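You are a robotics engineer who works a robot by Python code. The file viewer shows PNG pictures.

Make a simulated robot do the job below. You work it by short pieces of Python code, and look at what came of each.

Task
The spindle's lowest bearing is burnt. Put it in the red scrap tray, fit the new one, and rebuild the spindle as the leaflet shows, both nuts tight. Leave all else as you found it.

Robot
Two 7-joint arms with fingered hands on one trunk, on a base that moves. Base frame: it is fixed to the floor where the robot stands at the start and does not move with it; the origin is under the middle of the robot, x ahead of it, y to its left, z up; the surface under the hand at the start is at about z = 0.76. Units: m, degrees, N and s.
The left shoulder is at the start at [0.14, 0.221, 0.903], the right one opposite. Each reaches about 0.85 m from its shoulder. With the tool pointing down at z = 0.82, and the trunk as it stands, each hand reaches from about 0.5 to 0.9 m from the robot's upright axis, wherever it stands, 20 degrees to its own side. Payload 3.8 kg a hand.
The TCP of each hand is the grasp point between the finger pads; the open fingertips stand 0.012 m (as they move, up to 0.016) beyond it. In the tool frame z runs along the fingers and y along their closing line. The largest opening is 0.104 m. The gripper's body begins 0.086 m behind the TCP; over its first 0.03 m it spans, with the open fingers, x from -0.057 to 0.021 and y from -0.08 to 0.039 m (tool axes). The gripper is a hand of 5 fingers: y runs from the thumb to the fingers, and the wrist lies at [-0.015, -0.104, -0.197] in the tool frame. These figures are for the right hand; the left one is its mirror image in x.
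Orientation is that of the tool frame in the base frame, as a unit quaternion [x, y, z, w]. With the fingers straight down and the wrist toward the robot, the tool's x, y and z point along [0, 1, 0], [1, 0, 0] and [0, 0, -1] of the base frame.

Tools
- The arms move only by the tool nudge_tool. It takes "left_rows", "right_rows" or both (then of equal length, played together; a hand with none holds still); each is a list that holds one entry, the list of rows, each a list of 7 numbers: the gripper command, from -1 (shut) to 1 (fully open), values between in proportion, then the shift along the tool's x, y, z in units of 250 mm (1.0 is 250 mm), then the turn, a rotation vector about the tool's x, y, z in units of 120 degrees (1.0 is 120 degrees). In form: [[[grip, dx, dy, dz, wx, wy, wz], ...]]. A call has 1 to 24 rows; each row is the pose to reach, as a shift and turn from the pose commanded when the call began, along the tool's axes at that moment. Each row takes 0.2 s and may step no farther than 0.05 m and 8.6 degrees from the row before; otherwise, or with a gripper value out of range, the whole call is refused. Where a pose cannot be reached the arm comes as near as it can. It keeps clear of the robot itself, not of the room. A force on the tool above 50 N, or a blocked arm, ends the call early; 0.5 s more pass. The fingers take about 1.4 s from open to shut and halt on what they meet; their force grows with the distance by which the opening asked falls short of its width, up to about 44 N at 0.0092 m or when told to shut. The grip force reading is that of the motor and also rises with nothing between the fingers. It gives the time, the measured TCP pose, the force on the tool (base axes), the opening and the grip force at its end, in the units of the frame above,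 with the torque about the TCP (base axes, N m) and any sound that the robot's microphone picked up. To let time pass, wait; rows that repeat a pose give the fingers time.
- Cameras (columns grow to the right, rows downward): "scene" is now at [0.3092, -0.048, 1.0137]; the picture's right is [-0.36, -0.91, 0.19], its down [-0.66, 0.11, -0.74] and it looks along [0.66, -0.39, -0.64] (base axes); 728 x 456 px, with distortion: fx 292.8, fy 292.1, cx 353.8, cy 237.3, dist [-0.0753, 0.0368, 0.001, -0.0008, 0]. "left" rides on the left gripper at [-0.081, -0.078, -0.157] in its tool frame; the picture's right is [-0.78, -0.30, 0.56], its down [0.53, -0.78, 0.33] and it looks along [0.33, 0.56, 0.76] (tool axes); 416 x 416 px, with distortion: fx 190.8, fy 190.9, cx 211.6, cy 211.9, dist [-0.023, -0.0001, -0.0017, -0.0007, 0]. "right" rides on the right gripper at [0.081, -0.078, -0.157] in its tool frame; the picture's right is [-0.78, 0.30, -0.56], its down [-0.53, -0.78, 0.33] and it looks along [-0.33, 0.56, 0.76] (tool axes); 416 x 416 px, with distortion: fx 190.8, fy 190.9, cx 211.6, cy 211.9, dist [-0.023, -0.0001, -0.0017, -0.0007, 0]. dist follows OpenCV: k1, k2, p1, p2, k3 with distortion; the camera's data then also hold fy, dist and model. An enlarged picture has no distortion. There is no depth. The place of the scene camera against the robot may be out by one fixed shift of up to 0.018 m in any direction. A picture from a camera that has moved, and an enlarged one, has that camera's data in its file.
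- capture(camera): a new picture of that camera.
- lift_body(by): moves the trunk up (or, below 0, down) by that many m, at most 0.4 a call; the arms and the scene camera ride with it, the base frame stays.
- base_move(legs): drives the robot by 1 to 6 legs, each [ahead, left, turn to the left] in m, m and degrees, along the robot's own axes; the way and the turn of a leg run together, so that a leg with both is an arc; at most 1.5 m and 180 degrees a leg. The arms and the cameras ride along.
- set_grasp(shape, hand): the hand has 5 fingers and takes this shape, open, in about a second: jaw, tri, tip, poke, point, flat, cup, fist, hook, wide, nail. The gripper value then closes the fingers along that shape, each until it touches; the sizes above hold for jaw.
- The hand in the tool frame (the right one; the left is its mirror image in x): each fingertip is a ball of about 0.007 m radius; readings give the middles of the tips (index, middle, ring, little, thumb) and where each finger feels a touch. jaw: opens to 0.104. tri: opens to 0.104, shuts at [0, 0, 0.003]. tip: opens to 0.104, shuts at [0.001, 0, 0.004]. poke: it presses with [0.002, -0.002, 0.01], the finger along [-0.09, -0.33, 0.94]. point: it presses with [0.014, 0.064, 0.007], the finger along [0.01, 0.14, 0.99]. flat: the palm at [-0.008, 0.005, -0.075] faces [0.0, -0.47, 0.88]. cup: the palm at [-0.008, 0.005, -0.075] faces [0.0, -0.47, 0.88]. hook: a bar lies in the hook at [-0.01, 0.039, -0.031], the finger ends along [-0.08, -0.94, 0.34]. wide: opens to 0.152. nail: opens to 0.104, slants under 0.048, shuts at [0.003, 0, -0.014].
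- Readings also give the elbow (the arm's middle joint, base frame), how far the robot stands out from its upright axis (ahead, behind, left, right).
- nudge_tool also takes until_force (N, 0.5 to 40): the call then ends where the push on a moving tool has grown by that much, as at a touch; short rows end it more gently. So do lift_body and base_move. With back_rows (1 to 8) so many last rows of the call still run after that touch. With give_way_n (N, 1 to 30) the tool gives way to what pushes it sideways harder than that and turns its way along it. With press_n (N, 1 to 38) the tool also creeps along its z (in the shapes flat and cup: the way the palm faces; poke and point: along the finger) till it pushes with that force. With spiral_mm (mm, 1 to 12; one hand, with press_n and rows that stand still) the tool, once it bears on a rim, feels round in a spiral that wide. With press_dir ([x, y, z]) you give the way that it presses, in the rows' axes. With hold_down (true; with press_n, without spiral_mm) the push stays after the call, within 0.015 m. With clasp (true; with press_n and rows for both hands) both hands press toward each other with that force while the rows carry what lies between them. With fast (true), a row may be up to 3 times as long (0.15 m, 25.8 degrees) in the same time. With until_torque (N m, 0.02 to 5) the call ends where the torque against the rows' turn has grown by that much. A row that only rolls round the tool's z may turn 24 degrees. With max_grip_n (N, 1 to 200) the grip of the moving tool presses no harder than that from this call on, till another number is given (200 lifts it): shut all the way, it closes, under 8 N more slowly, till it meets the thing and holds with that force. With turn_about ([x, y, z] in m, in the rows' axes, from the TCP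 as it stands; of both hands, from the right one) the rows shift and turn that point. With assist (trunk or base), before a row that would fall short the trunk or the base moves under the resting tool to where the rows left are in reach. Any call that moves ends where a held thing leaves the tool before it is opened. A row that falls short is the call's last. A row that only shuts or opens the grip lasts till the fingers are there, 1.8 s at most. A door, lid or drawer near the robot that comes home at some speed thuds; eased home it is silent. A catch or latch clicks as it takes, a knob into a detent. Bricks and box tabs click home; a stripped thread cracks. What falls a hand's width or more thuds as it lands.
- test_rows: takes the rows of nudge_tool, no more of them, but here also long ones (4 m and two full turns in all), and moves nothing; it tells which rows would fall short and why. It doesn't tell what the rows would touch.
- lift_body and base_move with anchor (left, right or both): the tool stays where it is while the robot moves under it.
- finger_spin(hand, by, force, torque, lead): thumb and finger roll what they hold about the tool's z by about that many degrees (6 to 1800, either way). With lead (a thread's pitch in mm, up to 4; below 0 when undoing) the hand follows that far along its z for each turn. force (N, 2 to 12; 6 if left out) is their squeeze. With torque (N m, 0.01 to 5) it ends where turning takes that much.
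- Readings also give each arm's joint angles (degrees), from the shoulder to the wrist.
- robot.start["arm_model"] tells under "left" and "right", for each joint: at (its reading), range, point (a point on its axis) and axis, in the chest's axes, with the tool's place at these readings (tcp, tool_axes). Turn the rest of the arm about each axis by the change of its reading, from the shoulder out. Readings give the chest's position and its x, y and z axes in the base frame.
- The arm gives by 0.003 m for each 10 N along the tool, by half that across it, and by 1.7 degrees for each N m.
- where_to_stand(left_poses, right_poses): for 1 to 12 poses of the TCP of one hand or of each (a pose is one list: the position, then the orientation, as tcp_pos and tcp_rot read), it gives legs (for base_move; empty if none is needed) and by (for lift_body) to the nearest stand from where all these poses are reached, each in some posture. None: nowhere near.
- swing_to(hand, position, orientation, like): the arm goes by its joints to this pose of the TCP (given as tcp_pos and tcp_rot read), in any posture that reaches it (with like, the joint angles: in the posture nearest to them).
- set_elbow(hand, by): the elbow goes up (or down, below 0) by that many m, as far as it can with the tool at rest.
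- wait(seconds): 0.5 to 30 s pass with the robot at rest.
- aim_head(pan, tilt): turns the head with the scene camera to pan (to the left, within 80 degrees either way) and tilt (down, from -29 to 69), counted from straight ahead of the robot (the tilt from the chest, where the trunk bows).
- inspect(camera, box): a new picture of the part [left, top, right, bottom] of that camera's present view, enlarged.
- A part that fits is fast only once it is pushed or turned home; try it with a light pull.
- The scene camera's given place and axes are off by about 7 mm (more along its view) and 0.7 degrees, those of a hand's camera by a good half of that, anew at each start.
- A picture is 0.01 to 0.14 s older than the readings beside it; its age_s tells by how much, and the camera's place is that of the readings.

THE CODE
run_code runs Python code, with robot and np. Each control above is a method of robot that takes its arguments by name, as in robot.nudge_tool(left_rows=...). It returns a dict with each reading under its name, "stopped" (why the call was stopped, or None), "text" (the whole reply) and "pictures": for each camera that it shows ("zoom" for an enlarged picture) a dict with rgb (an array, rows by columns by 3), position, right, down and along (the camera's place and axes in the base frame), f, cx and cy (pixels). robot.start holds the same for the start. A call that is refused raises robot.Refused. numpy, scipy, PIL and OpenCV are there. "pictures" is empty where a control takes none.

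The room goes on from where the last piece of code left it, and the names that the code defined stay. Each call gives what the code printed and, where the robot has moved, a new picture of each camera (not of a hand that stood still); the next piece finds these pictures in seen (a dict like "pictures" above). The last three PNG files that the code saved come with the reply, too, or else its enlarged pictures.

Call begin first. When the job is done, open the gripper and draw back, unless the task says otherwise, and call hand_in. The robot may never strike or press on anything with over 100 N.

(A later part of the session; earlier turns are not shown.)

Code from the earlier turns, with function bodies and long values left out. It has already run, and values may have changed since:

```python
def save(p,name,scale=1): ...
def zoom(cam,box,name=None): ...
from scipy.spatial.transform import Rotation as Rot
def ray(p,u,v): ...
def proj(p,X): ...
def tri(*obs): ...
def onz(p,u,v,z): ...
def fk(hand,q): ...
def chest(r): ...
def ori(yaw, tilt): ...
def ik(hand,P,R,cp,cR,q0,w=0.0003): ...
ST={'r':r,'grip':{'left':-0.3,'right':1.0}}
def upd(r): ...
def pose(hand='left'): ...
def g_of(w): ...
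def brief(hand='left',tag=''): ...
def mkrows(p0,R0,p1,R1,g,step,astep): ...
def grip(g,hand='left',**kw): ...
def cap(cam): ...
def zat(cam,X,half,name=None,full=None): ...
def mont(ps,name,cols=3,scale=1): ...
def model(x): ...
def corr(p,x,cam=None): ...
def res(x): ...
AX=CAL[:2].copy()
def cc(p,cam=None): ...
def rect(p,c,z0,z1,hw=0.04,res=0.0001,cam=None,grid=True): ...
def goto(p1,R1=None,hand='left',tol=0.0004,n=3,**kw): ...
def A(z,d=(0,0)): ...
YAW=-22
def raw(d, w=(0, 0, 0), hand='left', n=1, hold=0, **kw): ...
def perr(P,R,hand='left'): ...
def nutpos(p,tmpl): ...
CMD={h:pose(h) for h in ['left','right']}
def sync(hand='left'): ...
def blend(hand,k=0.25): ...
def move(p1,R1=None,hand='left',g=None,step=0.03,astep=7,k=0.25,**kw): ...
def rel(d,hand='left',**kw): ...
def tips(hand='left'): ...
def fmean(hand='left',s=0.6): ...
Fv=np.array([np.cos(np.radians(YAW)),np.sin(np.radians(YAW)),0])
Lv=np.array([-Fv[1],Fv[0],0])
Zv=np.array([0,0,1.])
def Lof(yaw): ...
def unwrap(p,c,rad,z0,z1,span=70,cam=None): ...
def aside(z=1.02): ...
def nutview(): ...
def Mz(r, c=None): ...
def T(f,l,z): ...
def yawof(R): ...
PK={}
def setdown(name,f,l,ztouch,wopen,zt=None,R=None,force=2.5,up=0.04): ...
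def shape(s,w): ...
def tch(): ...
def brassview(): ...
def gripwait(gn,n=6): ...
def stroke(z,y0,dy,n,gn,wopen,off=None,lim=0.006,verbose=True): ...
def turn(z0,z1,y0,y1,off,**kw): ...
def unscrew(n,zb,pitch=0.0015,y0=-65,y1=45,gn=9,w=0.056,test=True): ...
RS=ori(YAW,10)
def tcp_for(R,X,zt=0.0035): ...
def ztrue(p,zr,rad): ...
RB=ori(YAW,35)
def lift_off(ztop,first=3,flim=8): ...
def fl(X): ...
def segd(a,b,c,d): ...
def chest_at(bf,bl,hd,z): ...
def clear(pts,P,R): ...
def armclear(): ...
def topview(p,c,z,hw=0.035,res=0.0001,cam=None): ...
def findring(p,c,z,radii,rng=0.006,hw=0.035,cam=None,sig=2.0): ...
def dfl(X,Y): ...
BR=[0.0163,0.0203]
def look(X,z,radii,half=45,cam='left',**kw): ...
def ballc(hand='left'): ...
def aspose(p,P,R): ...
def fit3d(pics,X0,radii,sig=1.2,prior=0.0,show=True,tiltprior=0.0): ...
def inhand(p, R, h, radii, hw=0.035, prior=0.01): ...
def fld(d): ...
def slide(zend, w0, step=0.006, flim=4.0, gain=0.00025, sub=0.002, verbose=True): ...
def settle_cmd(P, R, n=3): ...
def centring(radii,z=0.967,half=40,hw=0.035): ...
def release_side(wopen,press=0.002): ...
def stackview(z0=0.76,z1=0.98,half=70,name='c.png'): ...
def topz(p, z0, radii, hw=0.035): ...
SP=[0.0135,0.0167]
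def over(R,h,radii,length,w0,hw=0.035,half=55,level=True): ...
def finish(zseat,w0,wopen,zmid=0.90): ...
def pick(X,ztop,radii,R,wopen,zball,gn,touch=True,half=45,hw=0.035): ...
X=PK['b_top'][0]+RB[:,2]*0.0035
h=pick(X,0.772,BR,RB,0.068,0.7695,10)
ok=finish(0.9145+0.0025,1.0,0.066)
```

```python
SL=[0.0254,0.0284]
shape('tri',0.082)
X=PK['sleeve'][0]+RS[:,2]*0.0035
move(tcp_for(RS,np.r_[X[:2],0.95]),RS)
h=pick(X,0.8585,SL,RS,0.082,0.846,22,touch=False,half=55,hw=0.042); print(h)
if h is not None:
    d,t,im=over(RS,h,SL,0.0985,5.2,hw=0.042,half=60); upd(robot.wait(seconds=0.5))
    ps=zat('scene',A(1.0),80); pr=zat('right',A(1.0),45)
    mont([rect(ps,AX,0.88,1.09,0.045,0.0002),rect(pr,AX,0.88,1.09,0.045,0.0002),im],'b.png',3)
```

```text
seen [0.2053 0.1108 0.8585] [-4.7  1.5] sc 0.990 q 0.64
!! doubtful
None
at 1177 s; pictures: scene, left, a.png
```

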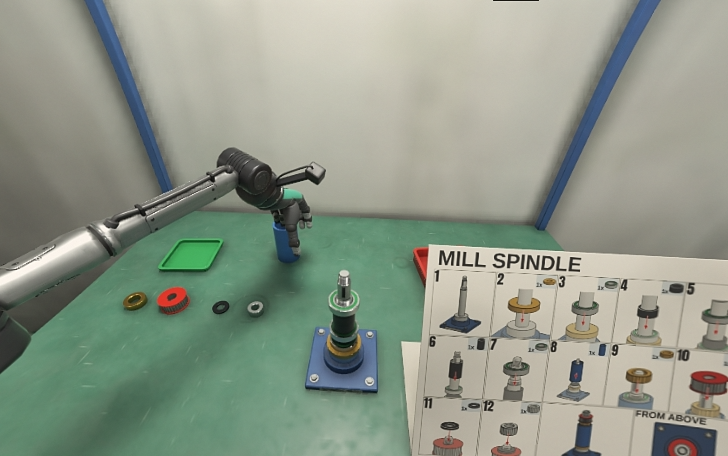

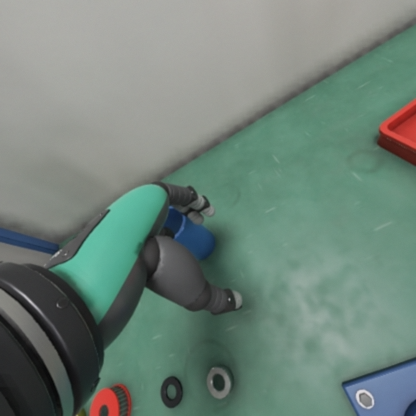

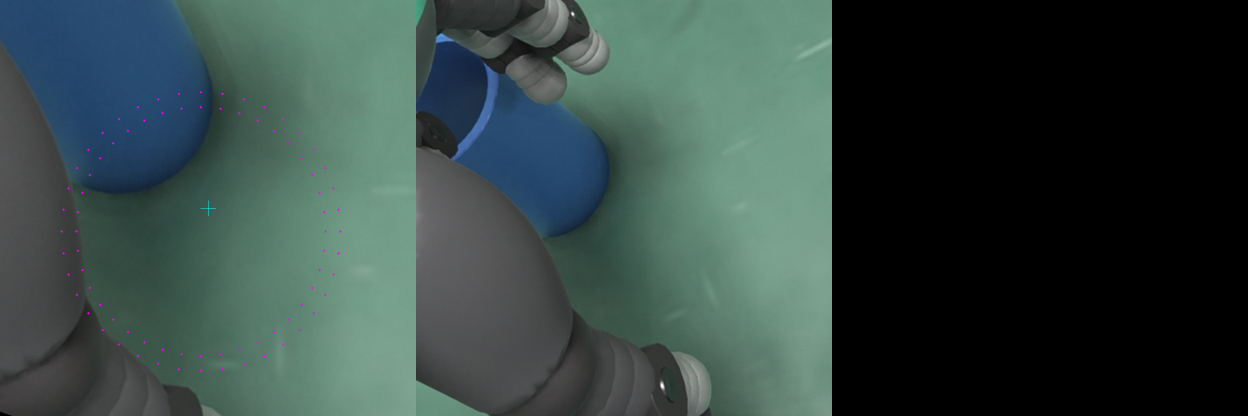

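```python
print(ST['r']['text']); print(fl(pose()[0]),fl(CMD['left'][0]),PK['sleeve'],fl(PK['sleeve'][0]))
zat('scene',T(0.24,0.14,0.83),45,'a.png'); zat('right',T(0.24,0.14,0.83),40,'b.png');
```

```text
clock: 1176.5
left_tcp_pos: [0.6967, -0.1295, 0.8783]
left_tcp_rot: [0.826, 0.556, -0.072, 0.049]
left_force: [-0.4, -0.6, -0.3]
left_mean force: [0.14, -0.12, -0.25]
left_moment: [-0.01, -0.01, 0.0]
left_opening: 0.0822
left_grasp_force: 0.1
left_shape: tri
left_fingertips: [[-0.0089, 0.0481, 0.0031], [0.0095, 0.0483, 0.0036], [0.0254, -0.0068, -0.0555], [0.0363, -0.0085, -0.0629], [0.0005, -0.0485, 0.0025]]
left_joint angles: [87.9, 14.6, -75.0, 56.5, 61.6, -56.5, 35.9]
left_elbow: [0.3911, 0.1922, 1.0629]
right_tcp_pos: [0.2998, -0.4078, 1.2962]
right_tcp_rot: [0.774, 0.633, 0.0, -0.001]
right_force: [0.3, -0.4, -0.2]
right_mean force: [0.32, 0.19, -0.12]
right_moment: [-0.01, 0.01, 0.02]
right_opening: 0.1035
right_grasp_force: 0.1
right_shape: jaw
right_fingertips: [[0.0058, 0.058, 0.003], [-0.0113, 0.0595, 0.0043], [-0.0278, 0.0588, -0.0003], [-0.043, 0.0572, -0.0186], [0.0003, -0.0591, 0.002]]
right_joint angles: [25.4, 121.4, 32.8, 97.9, 119.8, -92.8, 23.4]
right_elbow: [-0.0518, -0.4623, 1.2844]
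trunk travel left (down, up): [-0.197, 0.26]
robot x, y, heading: [-0.0024, 0.0008, -11.5]
stands out: [0.786, 0.342, 0.343, 0.538]
chest position: [0.0214, -0.0045, 1.1235]
chest axes: [[0.9649, -0.1946, -0.1766], [0.1977, 0.9803, 0.0001], [0.1731, -0.035, 0.9843]]
head pan, tilt: [-7.9, 25.0]
[0.2089 0.1092 0.8783] [0.2099 0.1098 0.8782] (array([ 0.698 , -0.1291,  0.8486]), array([[ 0.3676,  0.9276, -0.0664],
       [ 0.9141, -0.3735, -0.1578],
       [-0.1712, -0.0027, -0.9852]])) [0.21   0.11   0.8486]
at 1177 s; pictures: a.png, b.png
```

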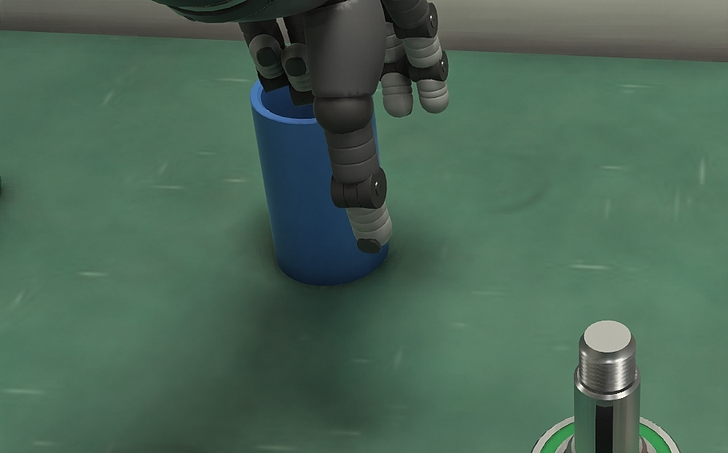

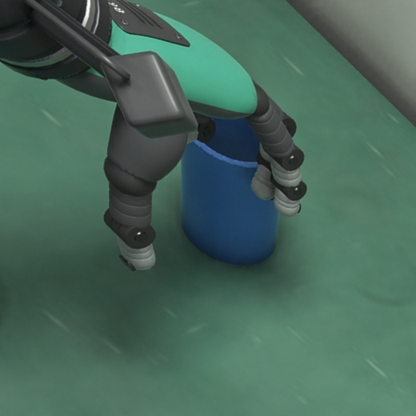

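```python
Sn=cap('scene')
print('was',fl(onz(cc(Sn,'scene'),304,282,0.76)),'now',fl(onz(cc(Sn,'scene'),287,262,0.76)))
rel([0,0,0.08],step=0.015); move(T(0.2,0.2,0.98)); upd(robot.wait(seconds=1)); brief()
Sn=cap('scene'); pl=zat('left',T(0.27,0.16,0.83),60,'a.png'); ps=zat('scene',T(0.27,0.16,0.83),40,'b.png')
```

```text
was [0.1878 0.1068 0.76  ] now [0.2551 0.1626 0.76  ]
 t 1180.7 pos [ 0.7221 -0.0448  0.9805] F [0.2, 0.0, 0.1] M [0.01, -0.02, -0.01] open 0.0822 gf 0.1
at 1181 s; pictures: scene, left, a.png, b.png
```

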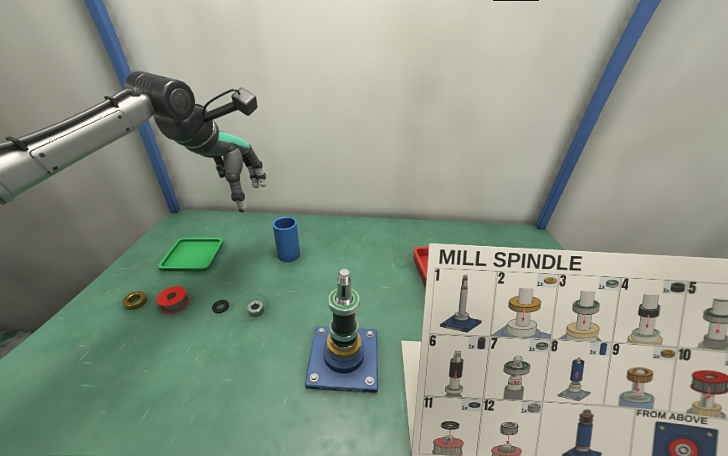

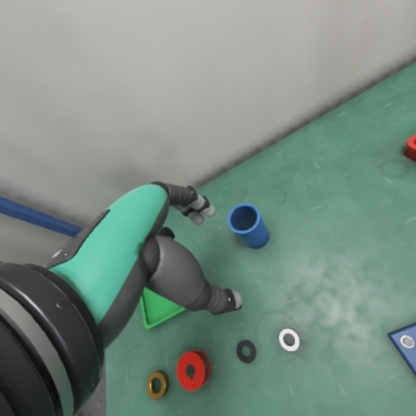

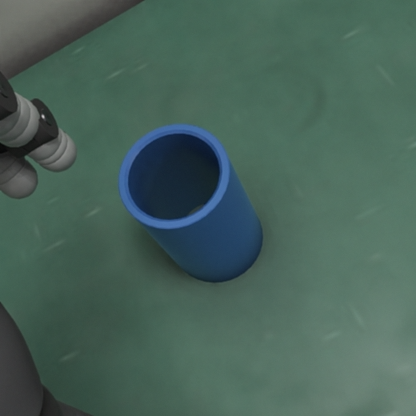

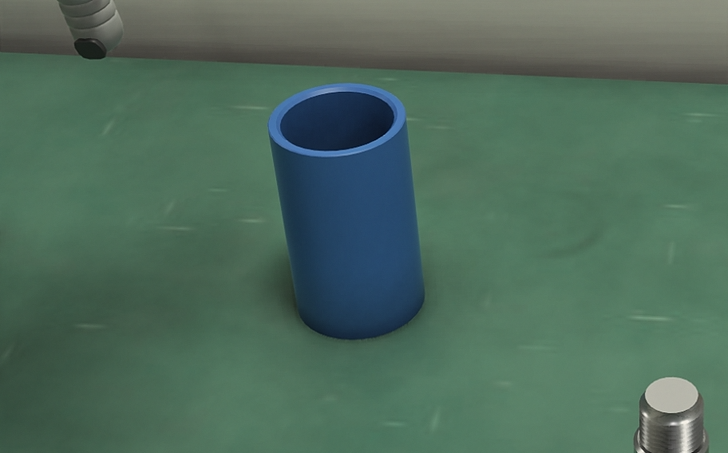

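```python
X0=onz(cc(pl),175,176,0.8585); X,sc,q,v=findring(pl,X0,0.8585,SL,hw=0.042); print(fl(X),sc,q)
X2,sc,q,v=findring(ps,X,0.8585,SL,hw=0.042); print(fl(X2),sc,q)
r=upd(robot.lift_body(by=-0.12,anchor='left')); sync(); print(r['stopped'],r['chest position'])
cp,cR=chest(r); q0=np.array(r['left_joint angles'])
for yaw in [-22,-10,0,10]:
    q,e=ik('left',np.r_[X[:2],0.85],ori(yaw,10),cp,cR,q0); print(yaw,q.round(0),round(e,4))
RS2=ori(0,10)
r=move(tcp_for(RS2,np.r_[X[:2],0.95]),RS2); brief(); upd(robot.wait(seconds=0.5))
Y,sc,q,v,p=look(X,0.8585,SL,55,hw=0.042); print(fl(Y),sc,q); mont([p,v],'a.png',2)
```

```text
[0.2833 0.1654 0.8585] 1.0035579834201822 2.07641207816702
[0.2808 0.1636 0.8585] 0.9949858482528828 2.34503992899808
None [0.0745, -0.0159, 0.9862]
-22 [110.  12. -68.  43.  69. -66.  23.] 0.0
-10 [110.  12. -71.  48.  62. -68.  40.] 0.0
0 [111.  11. -74.  49.  57. -71.  53.] 0.0
10 [113.   9. -77.  48.  54. -74.  64.] 0.0
 t 1184.6 pos [ 0.787  -0.1035  0.9521] F [0.3, -0.2, 0.0] M [-0.02, 0.02, -0.01] open 0.0822 gf 0.0 
[0.2836 0.1653 0.8585] 1.0058525611574272 2.2902664165209403
at 1186 s; pictures: scene, right, left, a.png
```

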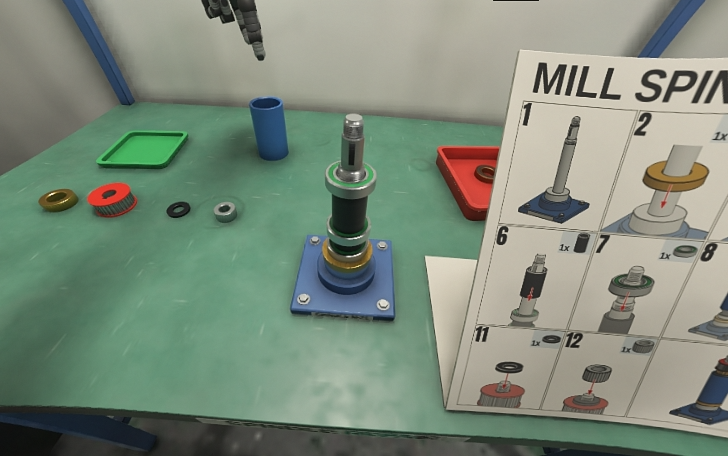

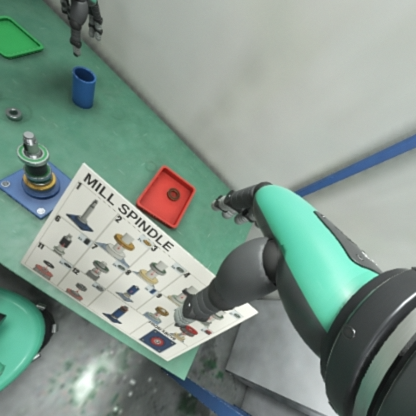

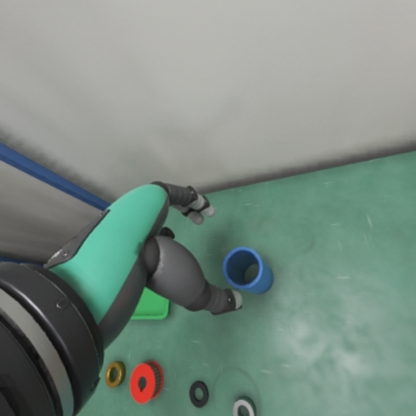

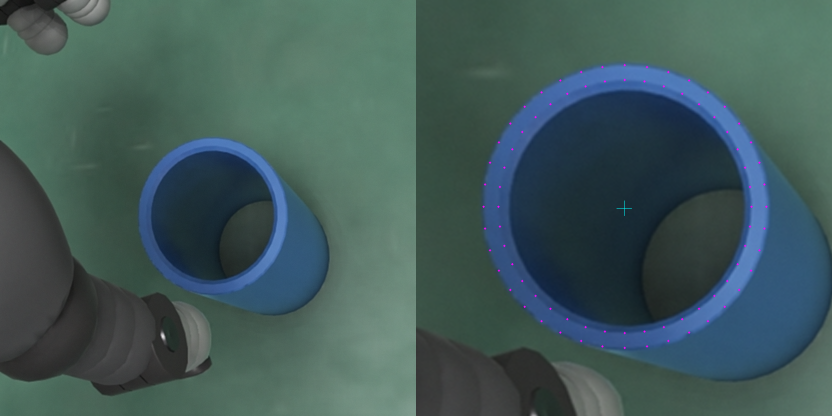

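```python
h=pick(Y,0.8585,SL,RS2,0.082,0.846,22,touch=False,half=55,hw=0.042); print(h)
if h is not None:
    move(T(0.2,0.17,1.0)); r=upd(robot.lift_body(by=0.12,anchor='left')); sync(); print(r['stopped'],r['chest position']); brief()
    move(T(0.15,0.15,1.085),RS)
    d,t,im=over(RS,h,SL,0.0985,5.2,hw=0.042,half=60); upd(robot.wait(seconds=0.5))
    ps=zat('scene',A(1.0),80); pr=zat('right',A(1.0),45)
    mont([rect(ps,AX,0.88,1.09,0.045,0.0002),rect(pr,AX,0.88,1.09,0.045,0.0002),im],'b.png',3)
```

```text
seen [0.284  0.1643 0.8585] [ 0.4 -1. ] sc 1.000 q 2.16
 t 1190.1 pos [ 0.7869 -0.1077  0.8484] F [0.5, -0.4, -0.1] M [-0.01, -0.01, -0.05] open 0.0822 gf 0.1 
offset [0.5 2.4 0. ] sc 1.004 q 2.01
 t 1193.2 pos [ 0.7881 -0.1053  0.8481] F [-0.1, 0.9, 0.9] M [-0.02, -0.01, 0.05] open 0.0502 gf 21.8 
(array([-0.0096,  0.0328,  0.0039]), array([-0.0003, -0.0315,  0.0035])) [[-7.8, 27.6, 4.6], [6.6, 28.5, 4.4], None, None, [-1.1, -27.5, 2.7]]
 t 1195.8 pos [ 0.7878 -0.1059  0.8884] F [0.7, -1.1, -5.0] M [0.01, 0.02, -0.02] open 0.0458 gf 22.0 
[[-9.0, 28.2, 3.9], [8.4, 27.5, 3.7], None, None, [-0.2, -28.3, 3.3]]
0.0093148796483431
None [0.0217, -0.0044, 1.122]
 t 1200.3 pos [ 0.7113 -0.0718  0.9979] F [-0.8, -0.4, -5.2] M [0.0, 0.03, 0.01] open 0.0452 gf 21.9 
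 t 1204.8 pos [ 0.4633 -0.1532  1.0813] F [0.3, -0.1, -5.2] M [-0.02, 0.0, 0.0] open 0.045 gf 22.5 
in hand [-0.2 -0.8  8.9] tilt [-1.   0.1] 3.66
cmd [1.1 0.8]
at 1207 s; pictures: scene, right, left, a.png, b.png
```

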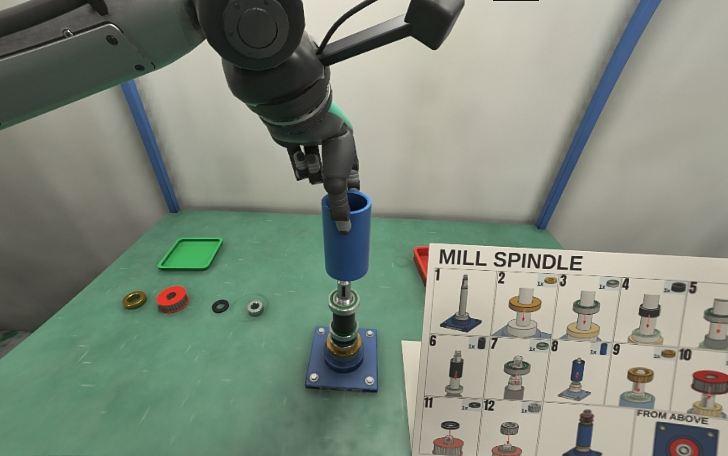

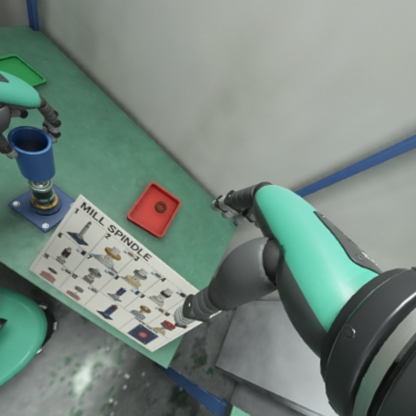

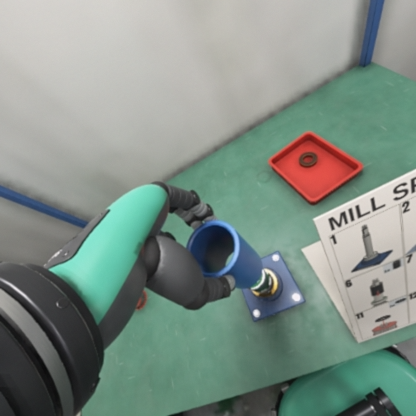

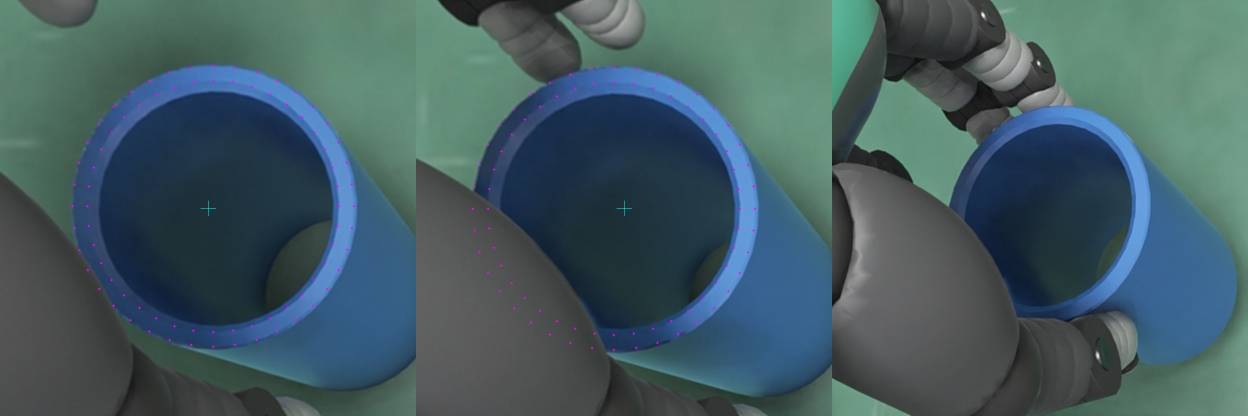

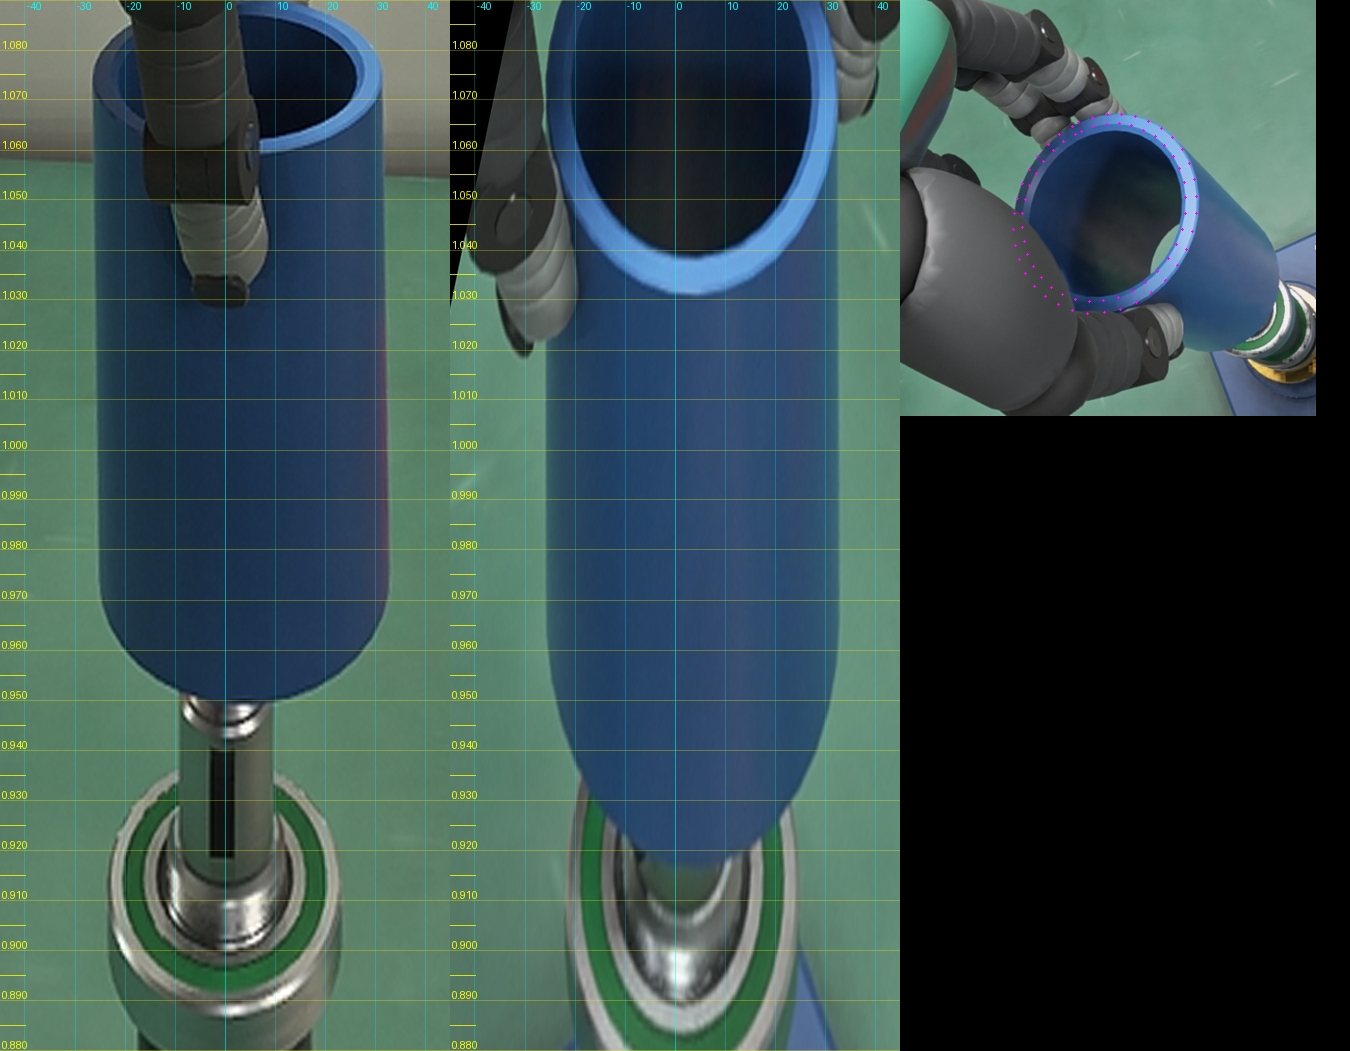

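```python
Rn=Rot.from_rotvec(np.radians(0.85)*Fv).as_matrix()@CMD['left'][1]
move(CMD['left'][0]+0.0022*Lv,Rn,k=0)
print(slide(1.016,5.2,step=0.02,sub=0.004)); upd(robot.wait(seconds=0.6))
ps=zat('scene',A(0.95),70); pr=zat('right',A(0.95),40)
mont([rect(ps,AX,0.82,1.03,0.045,0.0002),rect(pr,AX,0.82,1.03,0.045,0.0002)],'b.png',2)
```

```text
z 1.0499 xy [1.7 1.9] cmd [1.1 3. ] F [ 0.6 -0.6 -1. ] gf 21.9 0.045
z 1.0296 xy [-0.3  2. ] cmd [1.1 3. ] F [ 0.5 -0.4 -0.5] gf 22.1 0.045
z 1.0161 xy [-0.2  1.8] cmd [1.1 3. ] F [-0.9  0.1  0.8] gf 21.7 0.045
done
at 1213 s; pictures: scene, left, b.png
```

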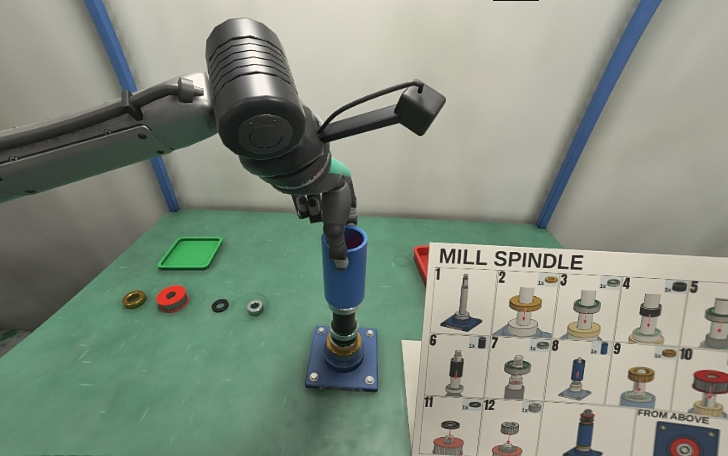

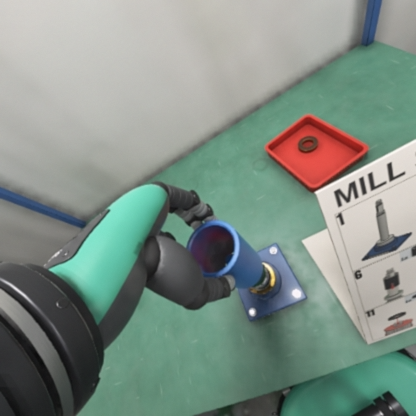

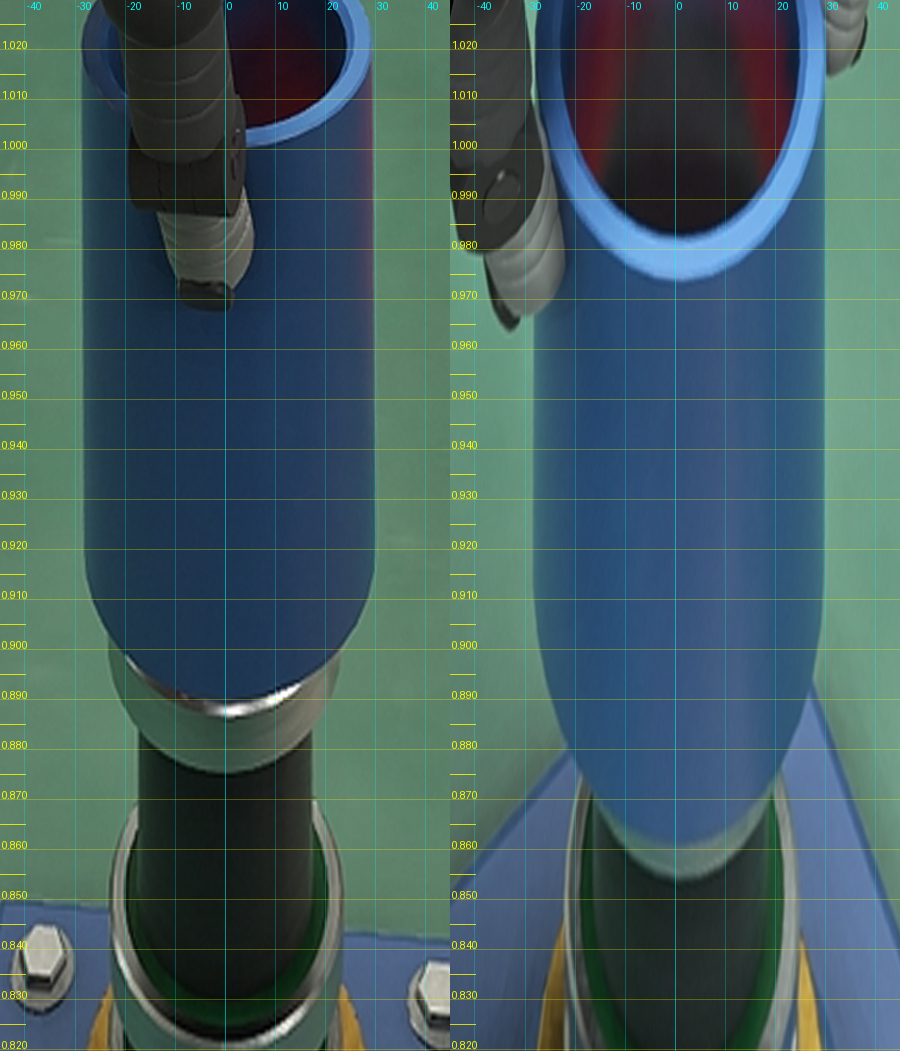

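```python
rel(0.0008*Lv+0.0007*Fv,k=0)
res_=slide(0.995,5.3,step=0.004); print(res_)
if res_=='done': res_=slide(0.895,5.3,step=0.008); print(res_)
print(pose()[0],tch()); upd(robot.wait(seconds=0.5))
mont([zat('left',pose()[0],60),zat('right',pose()[0]-0.03*Zv,35)],'c.png',2); zat('scene',A(0.87),55,'b.png');
```

```text
z 1.0133 xy [2.8 2.4] cmd [1.8 3.8] F [ 0.5 -0.1  0.2] gf 21.7 0.045
z 1.0098 xy [1.8 2.2] cmd [1.8 3.8] F [ 0.3 -0.5  0.1] gf 22.3 0.045
z 1.0050 xy [0.7 1.9] cmd [1.8 3.8] F [ 0.1 -0.2 -0.9] gf 21.9 0.045
z 1.0012 xy [1.4 3.3] cmd [1.8 3.8] F [-0.1 -0.6  0.8] gf 22.6 0.0449
z 0.9963 xy [1.6 3. ] cmd [1.8 3.8] F [-0.5  0.5  0.1] gf 22.1 0.0449
z 0.9964 xy [1.4 2.9] cmd [1.8 3.8] F [-0.7  0.4  0.7] gf 21.8 0.0449
done
z 0.9893 xy [1.5 2.5] cmd [1.8 3.8] F [ 0.4  0.4 -0.1] gf 21.9 0.0449
z 0.9806 xy [2.1 2.4] cmd [1.8 3.8] F [ 0.2 -0.6 -0.7] gf 22.1 0.0449
z 0.9726 xy [1.3 2.6] cmd [1.8 3.8] F [-0.2  0.2  1.1] gf 22.0 0.0449
z 0.9639 xy [0.5 3.4] cmd [1.8 3.8] F [-0.1 -0.9  0.4] gf 21.5 0.0449
z 0.9562 xy [1.3 3.3] cmd [1.8 3.8] F [-0.3 -0.   0.6] gf 21.9 0.0449
z 0.9476 xy [1.6 2.4] cmd [1.8 3.8] F [ 0.4  0.6 -0.2] gf 22.1 0.0449
z 0.9410 xy [1.6 2.1] cmd [1.8 3.8] F [ 0.9  0.8 -0.2] gf 22.0 0.0449
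z 0.9304 xy [1.1 2.4] cmd [1.8 3.8] F [ 0.3  0.2 -0.1] gf 22.1 0.0449
z 0.9246 xy [0.6 3.6] cmd [1.8 3.8] F [-0.5  0.4  0. ] gf 21.4 0.0449
z 0.9169 xy [1.  2.9] cmd [1.8 3.8] F [ 0.4 -0.3  0.3] gf 21.8 0.0449
z 0.9076 xy [1.3 4.7] cmd [1.8 3.8] F [ 0.1 -1.1  0.2] gf 22.2 0.0449
stopped: stopped in row 4 (left hand): the force on the tool changed by as much as was asked; the commanded pose now lies on the row's line, as far along as the tool got
z 0.9069 xy [1.4 3.5] cmd [1.4 3.5] F [0.3 0.3 2.6] gf 22.1 0.0449
stop
[ 0.4647 -0.1497  0.9069] [[-7.9, 28.0, 4.7], [7.3, 27.8, 4.7], None, None, [-0.5, -27.7, 3.3]]
at 1233 s; pictures: scene, left, c.png, b.png
```

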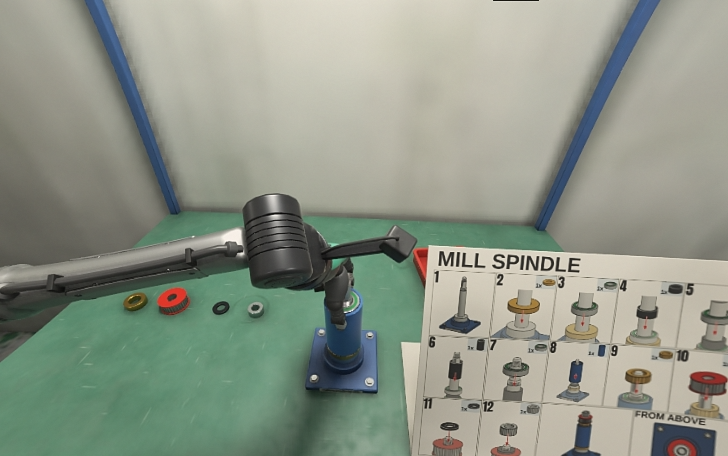

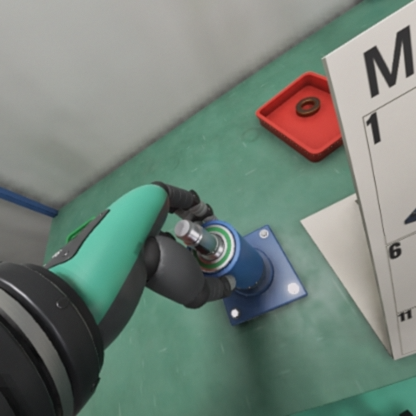

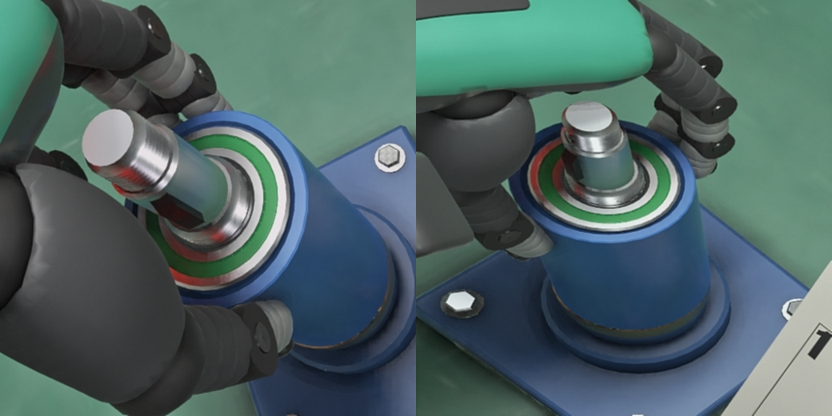

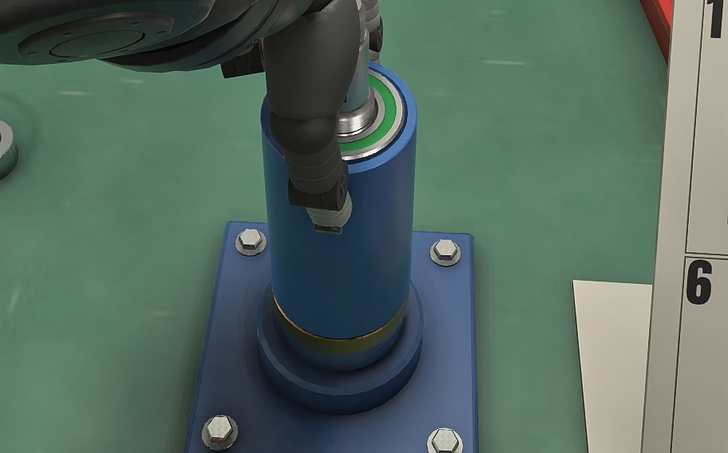

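```python
rel([0,0,-0.002],k=0); brief(); grip(g_of(0.08)); brief()
rel([0,0,0.10],step=0.015); RV=ori(YAW,0)
X=PK['brass'][0].copy(); move(np.r_[X[:2],0.98],RV); move(np.r_[X[:2],0.87],g=g_of(0.062)); upd(robot.wait(seconds=0.7))
p=zat('scene',A(0.93),34); save({'rgb':rect(p,AX,0.875,0.98)},'c.png')
BN=[0.0134,0.0203]
Y,sc,q,v,p=look(X,0.774,BN,45); print(fl(Y),dfl(Y,X),sc,q); mont([p,v],'a.png',2)
```

```text
t 1233.3 pos [ 0.4655 -0.151   0.9052] F [-0.7, 0.1, -1.4] M [0.04, 0.01, 0.02] open 0.0446 gf 22.0 
 t 1235.8 pos [ 0.4657 -0.1513  0.9057] F [-0.1, -0.3, -0.6] M [-0.02, -0.04, 0.0] open 0.0799 gf 0.1 
!! cmd/meas differ [-2.3  3.4 -3.7]
[0.0952 0.457  0.774 ] [-4.8396 -3.0174] 1.0000433598895515 2.2943798343640314
at 1244 s; pictures: scene, left, c.png, a.png
```

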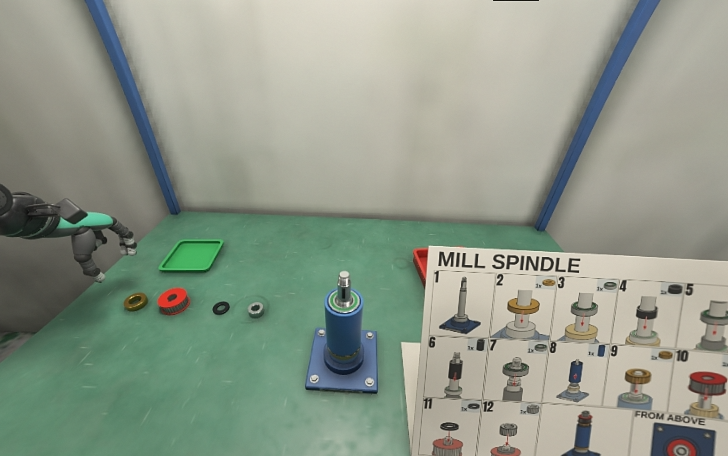

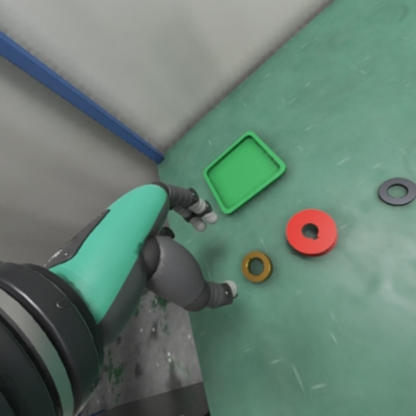

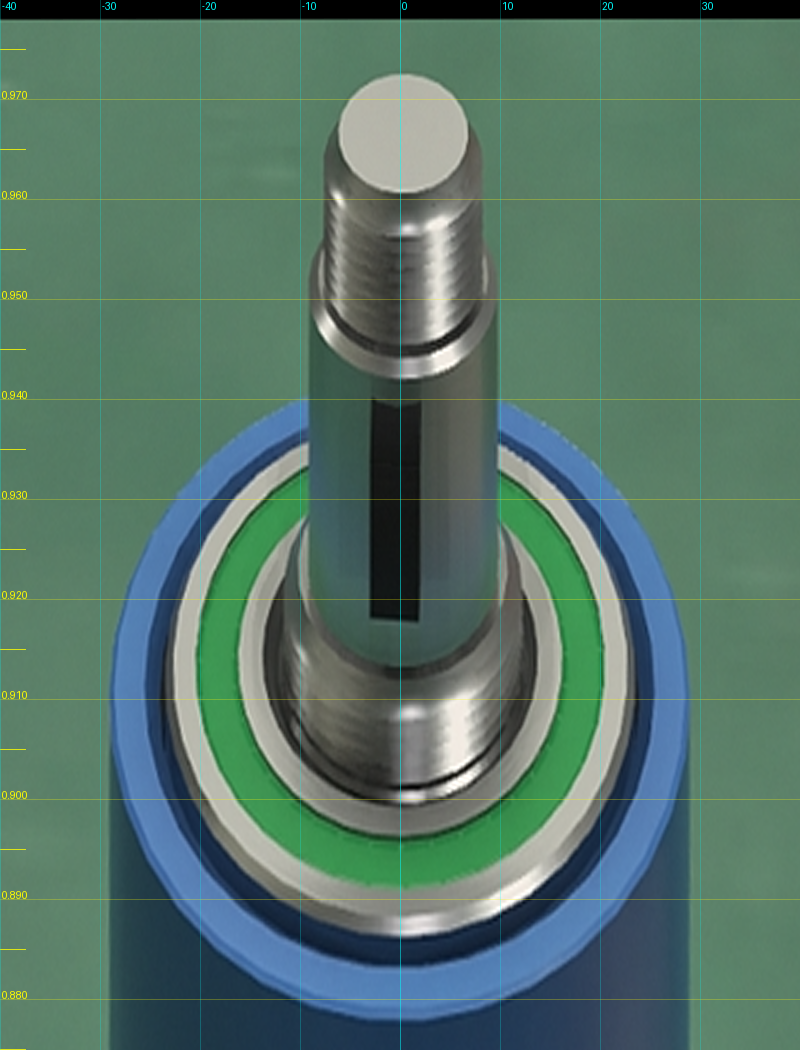

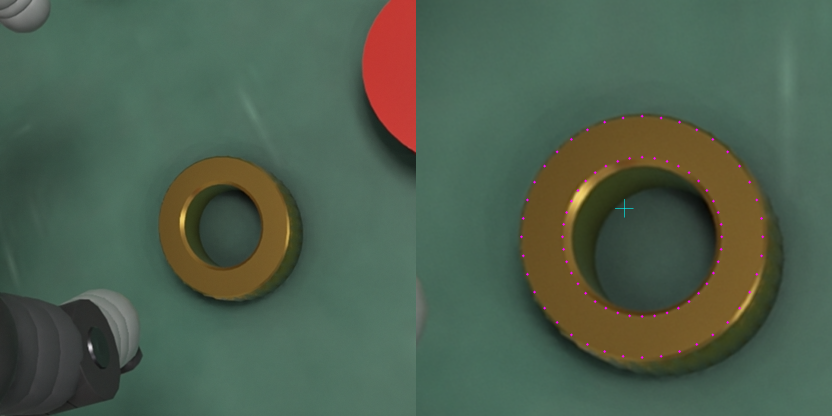

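```python
move(np.r_[X[:2],0.93]); Rlow=ori(YAW,75)
move(T(-0.02,0.2,0.9),ori(YAW,40)); r=move(T(-0.02,0.10,0.85),Rlow); brief(); upd(robot.wait(seconds=0.7))
pl=zat('left',A(0.815),35); pl2=zat('left',A(0.912),35)
mont([rect(pl,AX,0.77,0.84,0.035,0.0001),rect(pl2,AX,0.885,0.955,0.035,0.0001)],'a.png',2); print(cc(pl)['position'],fl(cc(pl)['position']))
```

```text
t 1249.3 pos [ 0.483  -0.054   0.8499] F [-0.7, 0.1, 0.2] M [0.05, 0.0, -0.01] open 0.0612 gf 0.1 
[0.4608 0.1001 0.9714] [-0.0959  0.2337  0.9714]
at 1250 s; pictures: scene, left, a.png
```

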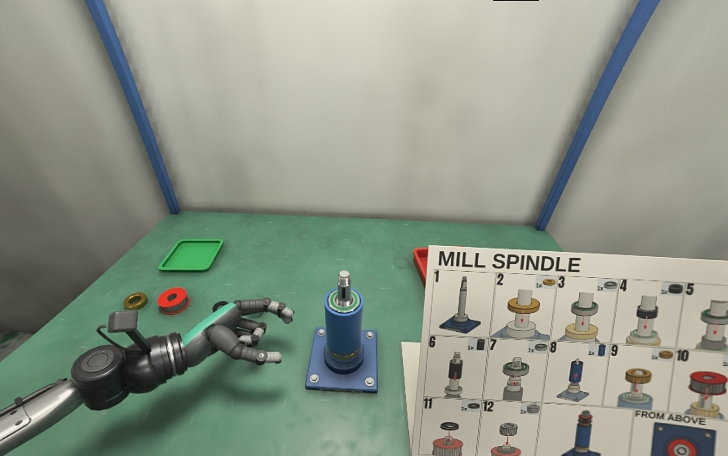

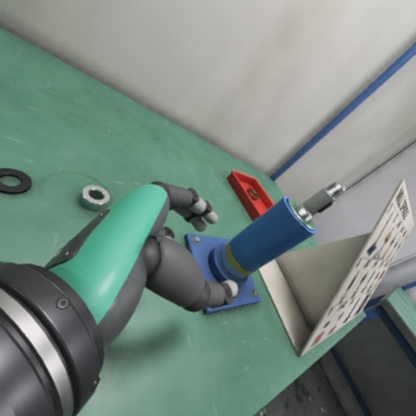

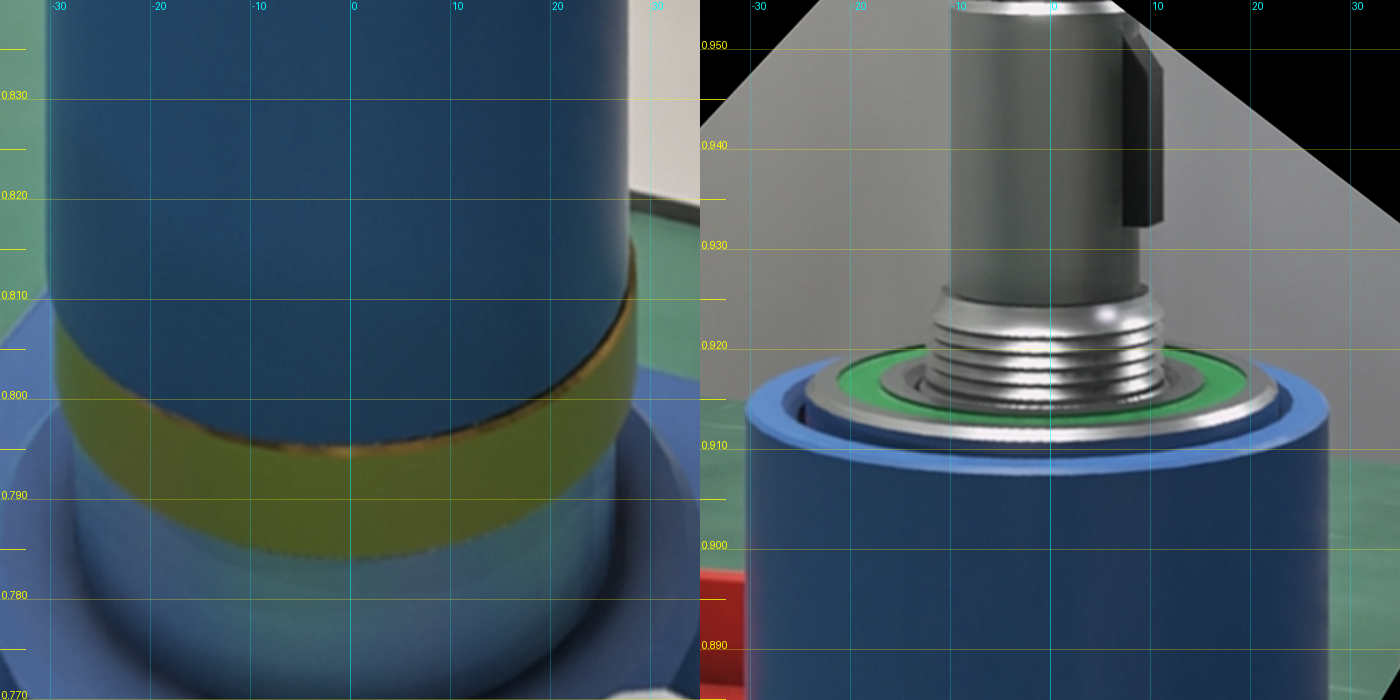

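```python
move(T(-0.02,0.2,0.9),ori(YAW,40)); move(np.r_[Y[:2],0.87],RV)
h=pick(Y,0.774,BN,RV,0.062,0.7697,10,touch=False); print(h)
if h is not None:
    d,t,im=over(RV,h,BN,0.014,1.0)
    print(slide(0.9685-d[2],1.0,step=0.012))
    e,v,_,_=centring(BN); mont([im,v],'b.png',2)
```

```text
seen [0.0959 0.4568 0.774 ] [ 0.8 -0.1] sc 0.998 q 2.63
 t 1258.3 pos [0.7231 0.2352 0.7746] F [-0.3, 0.3, -0.3] M [-0.01, -0.02, 0.0] open 0.0612 gf 0.0 
offset [-0.5 -0.1  0. ] sc 0.997 q 3.00
 t 1260.7 pos [0.723  0.2354 0.7744] F [-0.1, 0.3, 0.4] M [-0.01, -0.01, 0.03] open 0.0347 gf 10.1 
(array([-0.0089,  0.024 ,  0.0041]), array([ 0.0001, -0.0264,  0.0037])) [[-7.9, 19.0, 4.5], [6.5, 19.0, 4.4], None, None, [-0.9, -20.4, 2.6]]
 t 1262.9 pos [0.7217 0.2349 0.8111] F [0.7, -0.1, 0.0] M [0.03, -0.01, -0.04] open 0.0351 gf 9.5 
[[-8.6, 18.3, 4.3], [7.4, 18.9, 4.7], None, None, [-1.4, -20.9, 2.7]]
0.00045000000000006146
 t 1269.5 pos [ 0.46   -0.1515  1.0046] F [-0.3, 0.3, -1.0] M [0.02, 0.0, 0.02] open 0.0351 gf 10.0 
in hand [-1.5 -0.9  0.6] tilt [-0.1  1.1] 4.37
cmd [2.4 0.9]
z 0.9801 xy [0.6 0.2] cmd [2.3 0.9] F [ 0.8 -0.1  0.1] gf 10.0 0.0348
z 0.9686 xy [0.8 0.6] cmd [2.3 0.9] F [ 0.1 -0.3  0. ] gf 10.1 0.0348
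z 0.9679 xy [1.8 2.5] cmd [2.3 0.9] F [-0.6 -0.4 -0.2] gf 10.3 0.0348
done
shaft [2.3 1.3] sc 1.007 q 3.0 ring-shaft [-0.6 -0.6] sc 1.008 q 3.2
at 1276 s; pictures: scene, left, a.png, b.png
```

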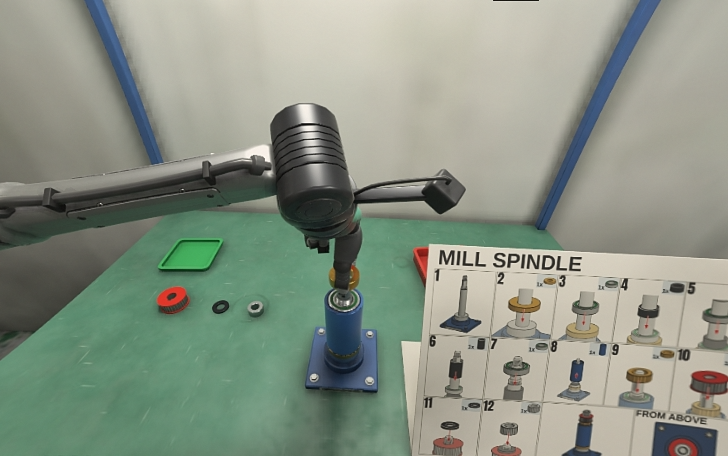

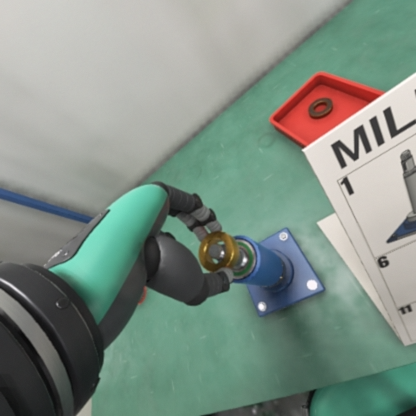

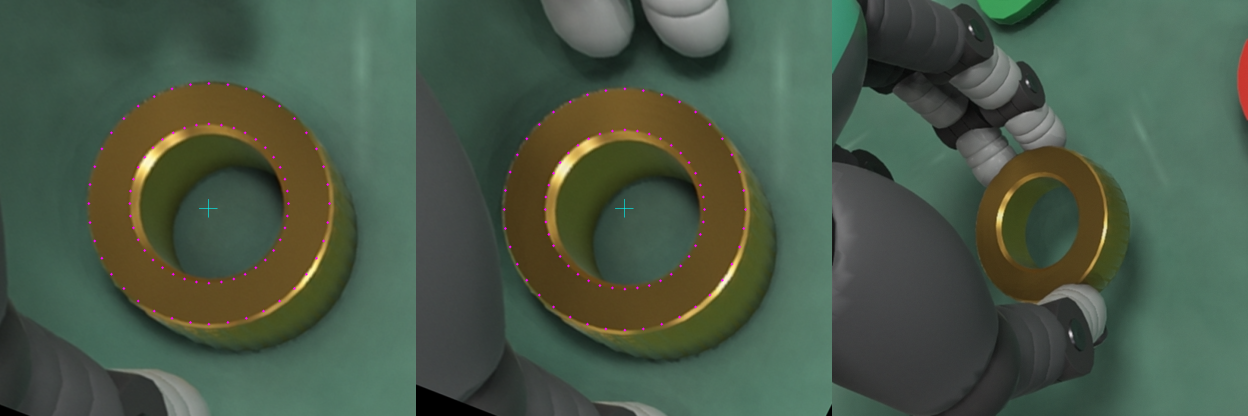

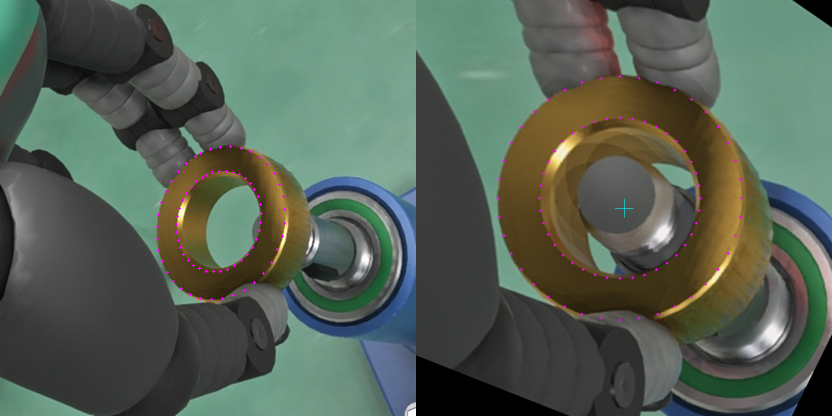

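```python
rel(0.0002*Lv,k=0)
print(slide(0.926,1.0,step=0.006,flim=3)); print(pose()[0],tch()); upd(robot.wait(seconds=0.5))
mont([zat('left',pose()[0],50),zat('right',pose()[0],35)],'c.png',2);
```

```text
z 0.9617 xy [2.9 1.7] cmd [2.3 1.1] F [-0.2 -0.7 -0.9] gf 10.1 0.0348
z 0.9556 xy [1.2 1.4] cmd [2.3 1.1] F [-1.8  0.   0. ] gf 9.7 0.0348
z 0.9507 xy [0.6 0.9] cmd [1.8 1.1] F [0.1 0.3 0.6] gf 10.2 0.0348
z 0.9425 xy [1.6 0.7] cmd [1.8 1.1] F [ 0.3 -1.2  0.6] gf 10.5 0.0348
z 0.9379 xy [2.  1.3] cmd [1.8 1.1] F [0.8 1.  0.3] gf 9.3 0.0353
stopped: stopped in row 2 (left hand): the force on the tool changed by as much as was asked; the commanded pose now lies on the row's line, as far along as the tool got
z 0.9379 xy [2.1 1.2] cmd [2.1 1.2] F [0.3 0.2 0.3] gf 10.3 0.0349
stop
[ 0.4645 -0.1521  0.9379] [[-7.5, 18.4, 3.6], [7.2, 19.0, 3.6], None, None, [-0.9, -21.1, 3.5]]
at 1283 s; pictures: scene, left, c.png
```

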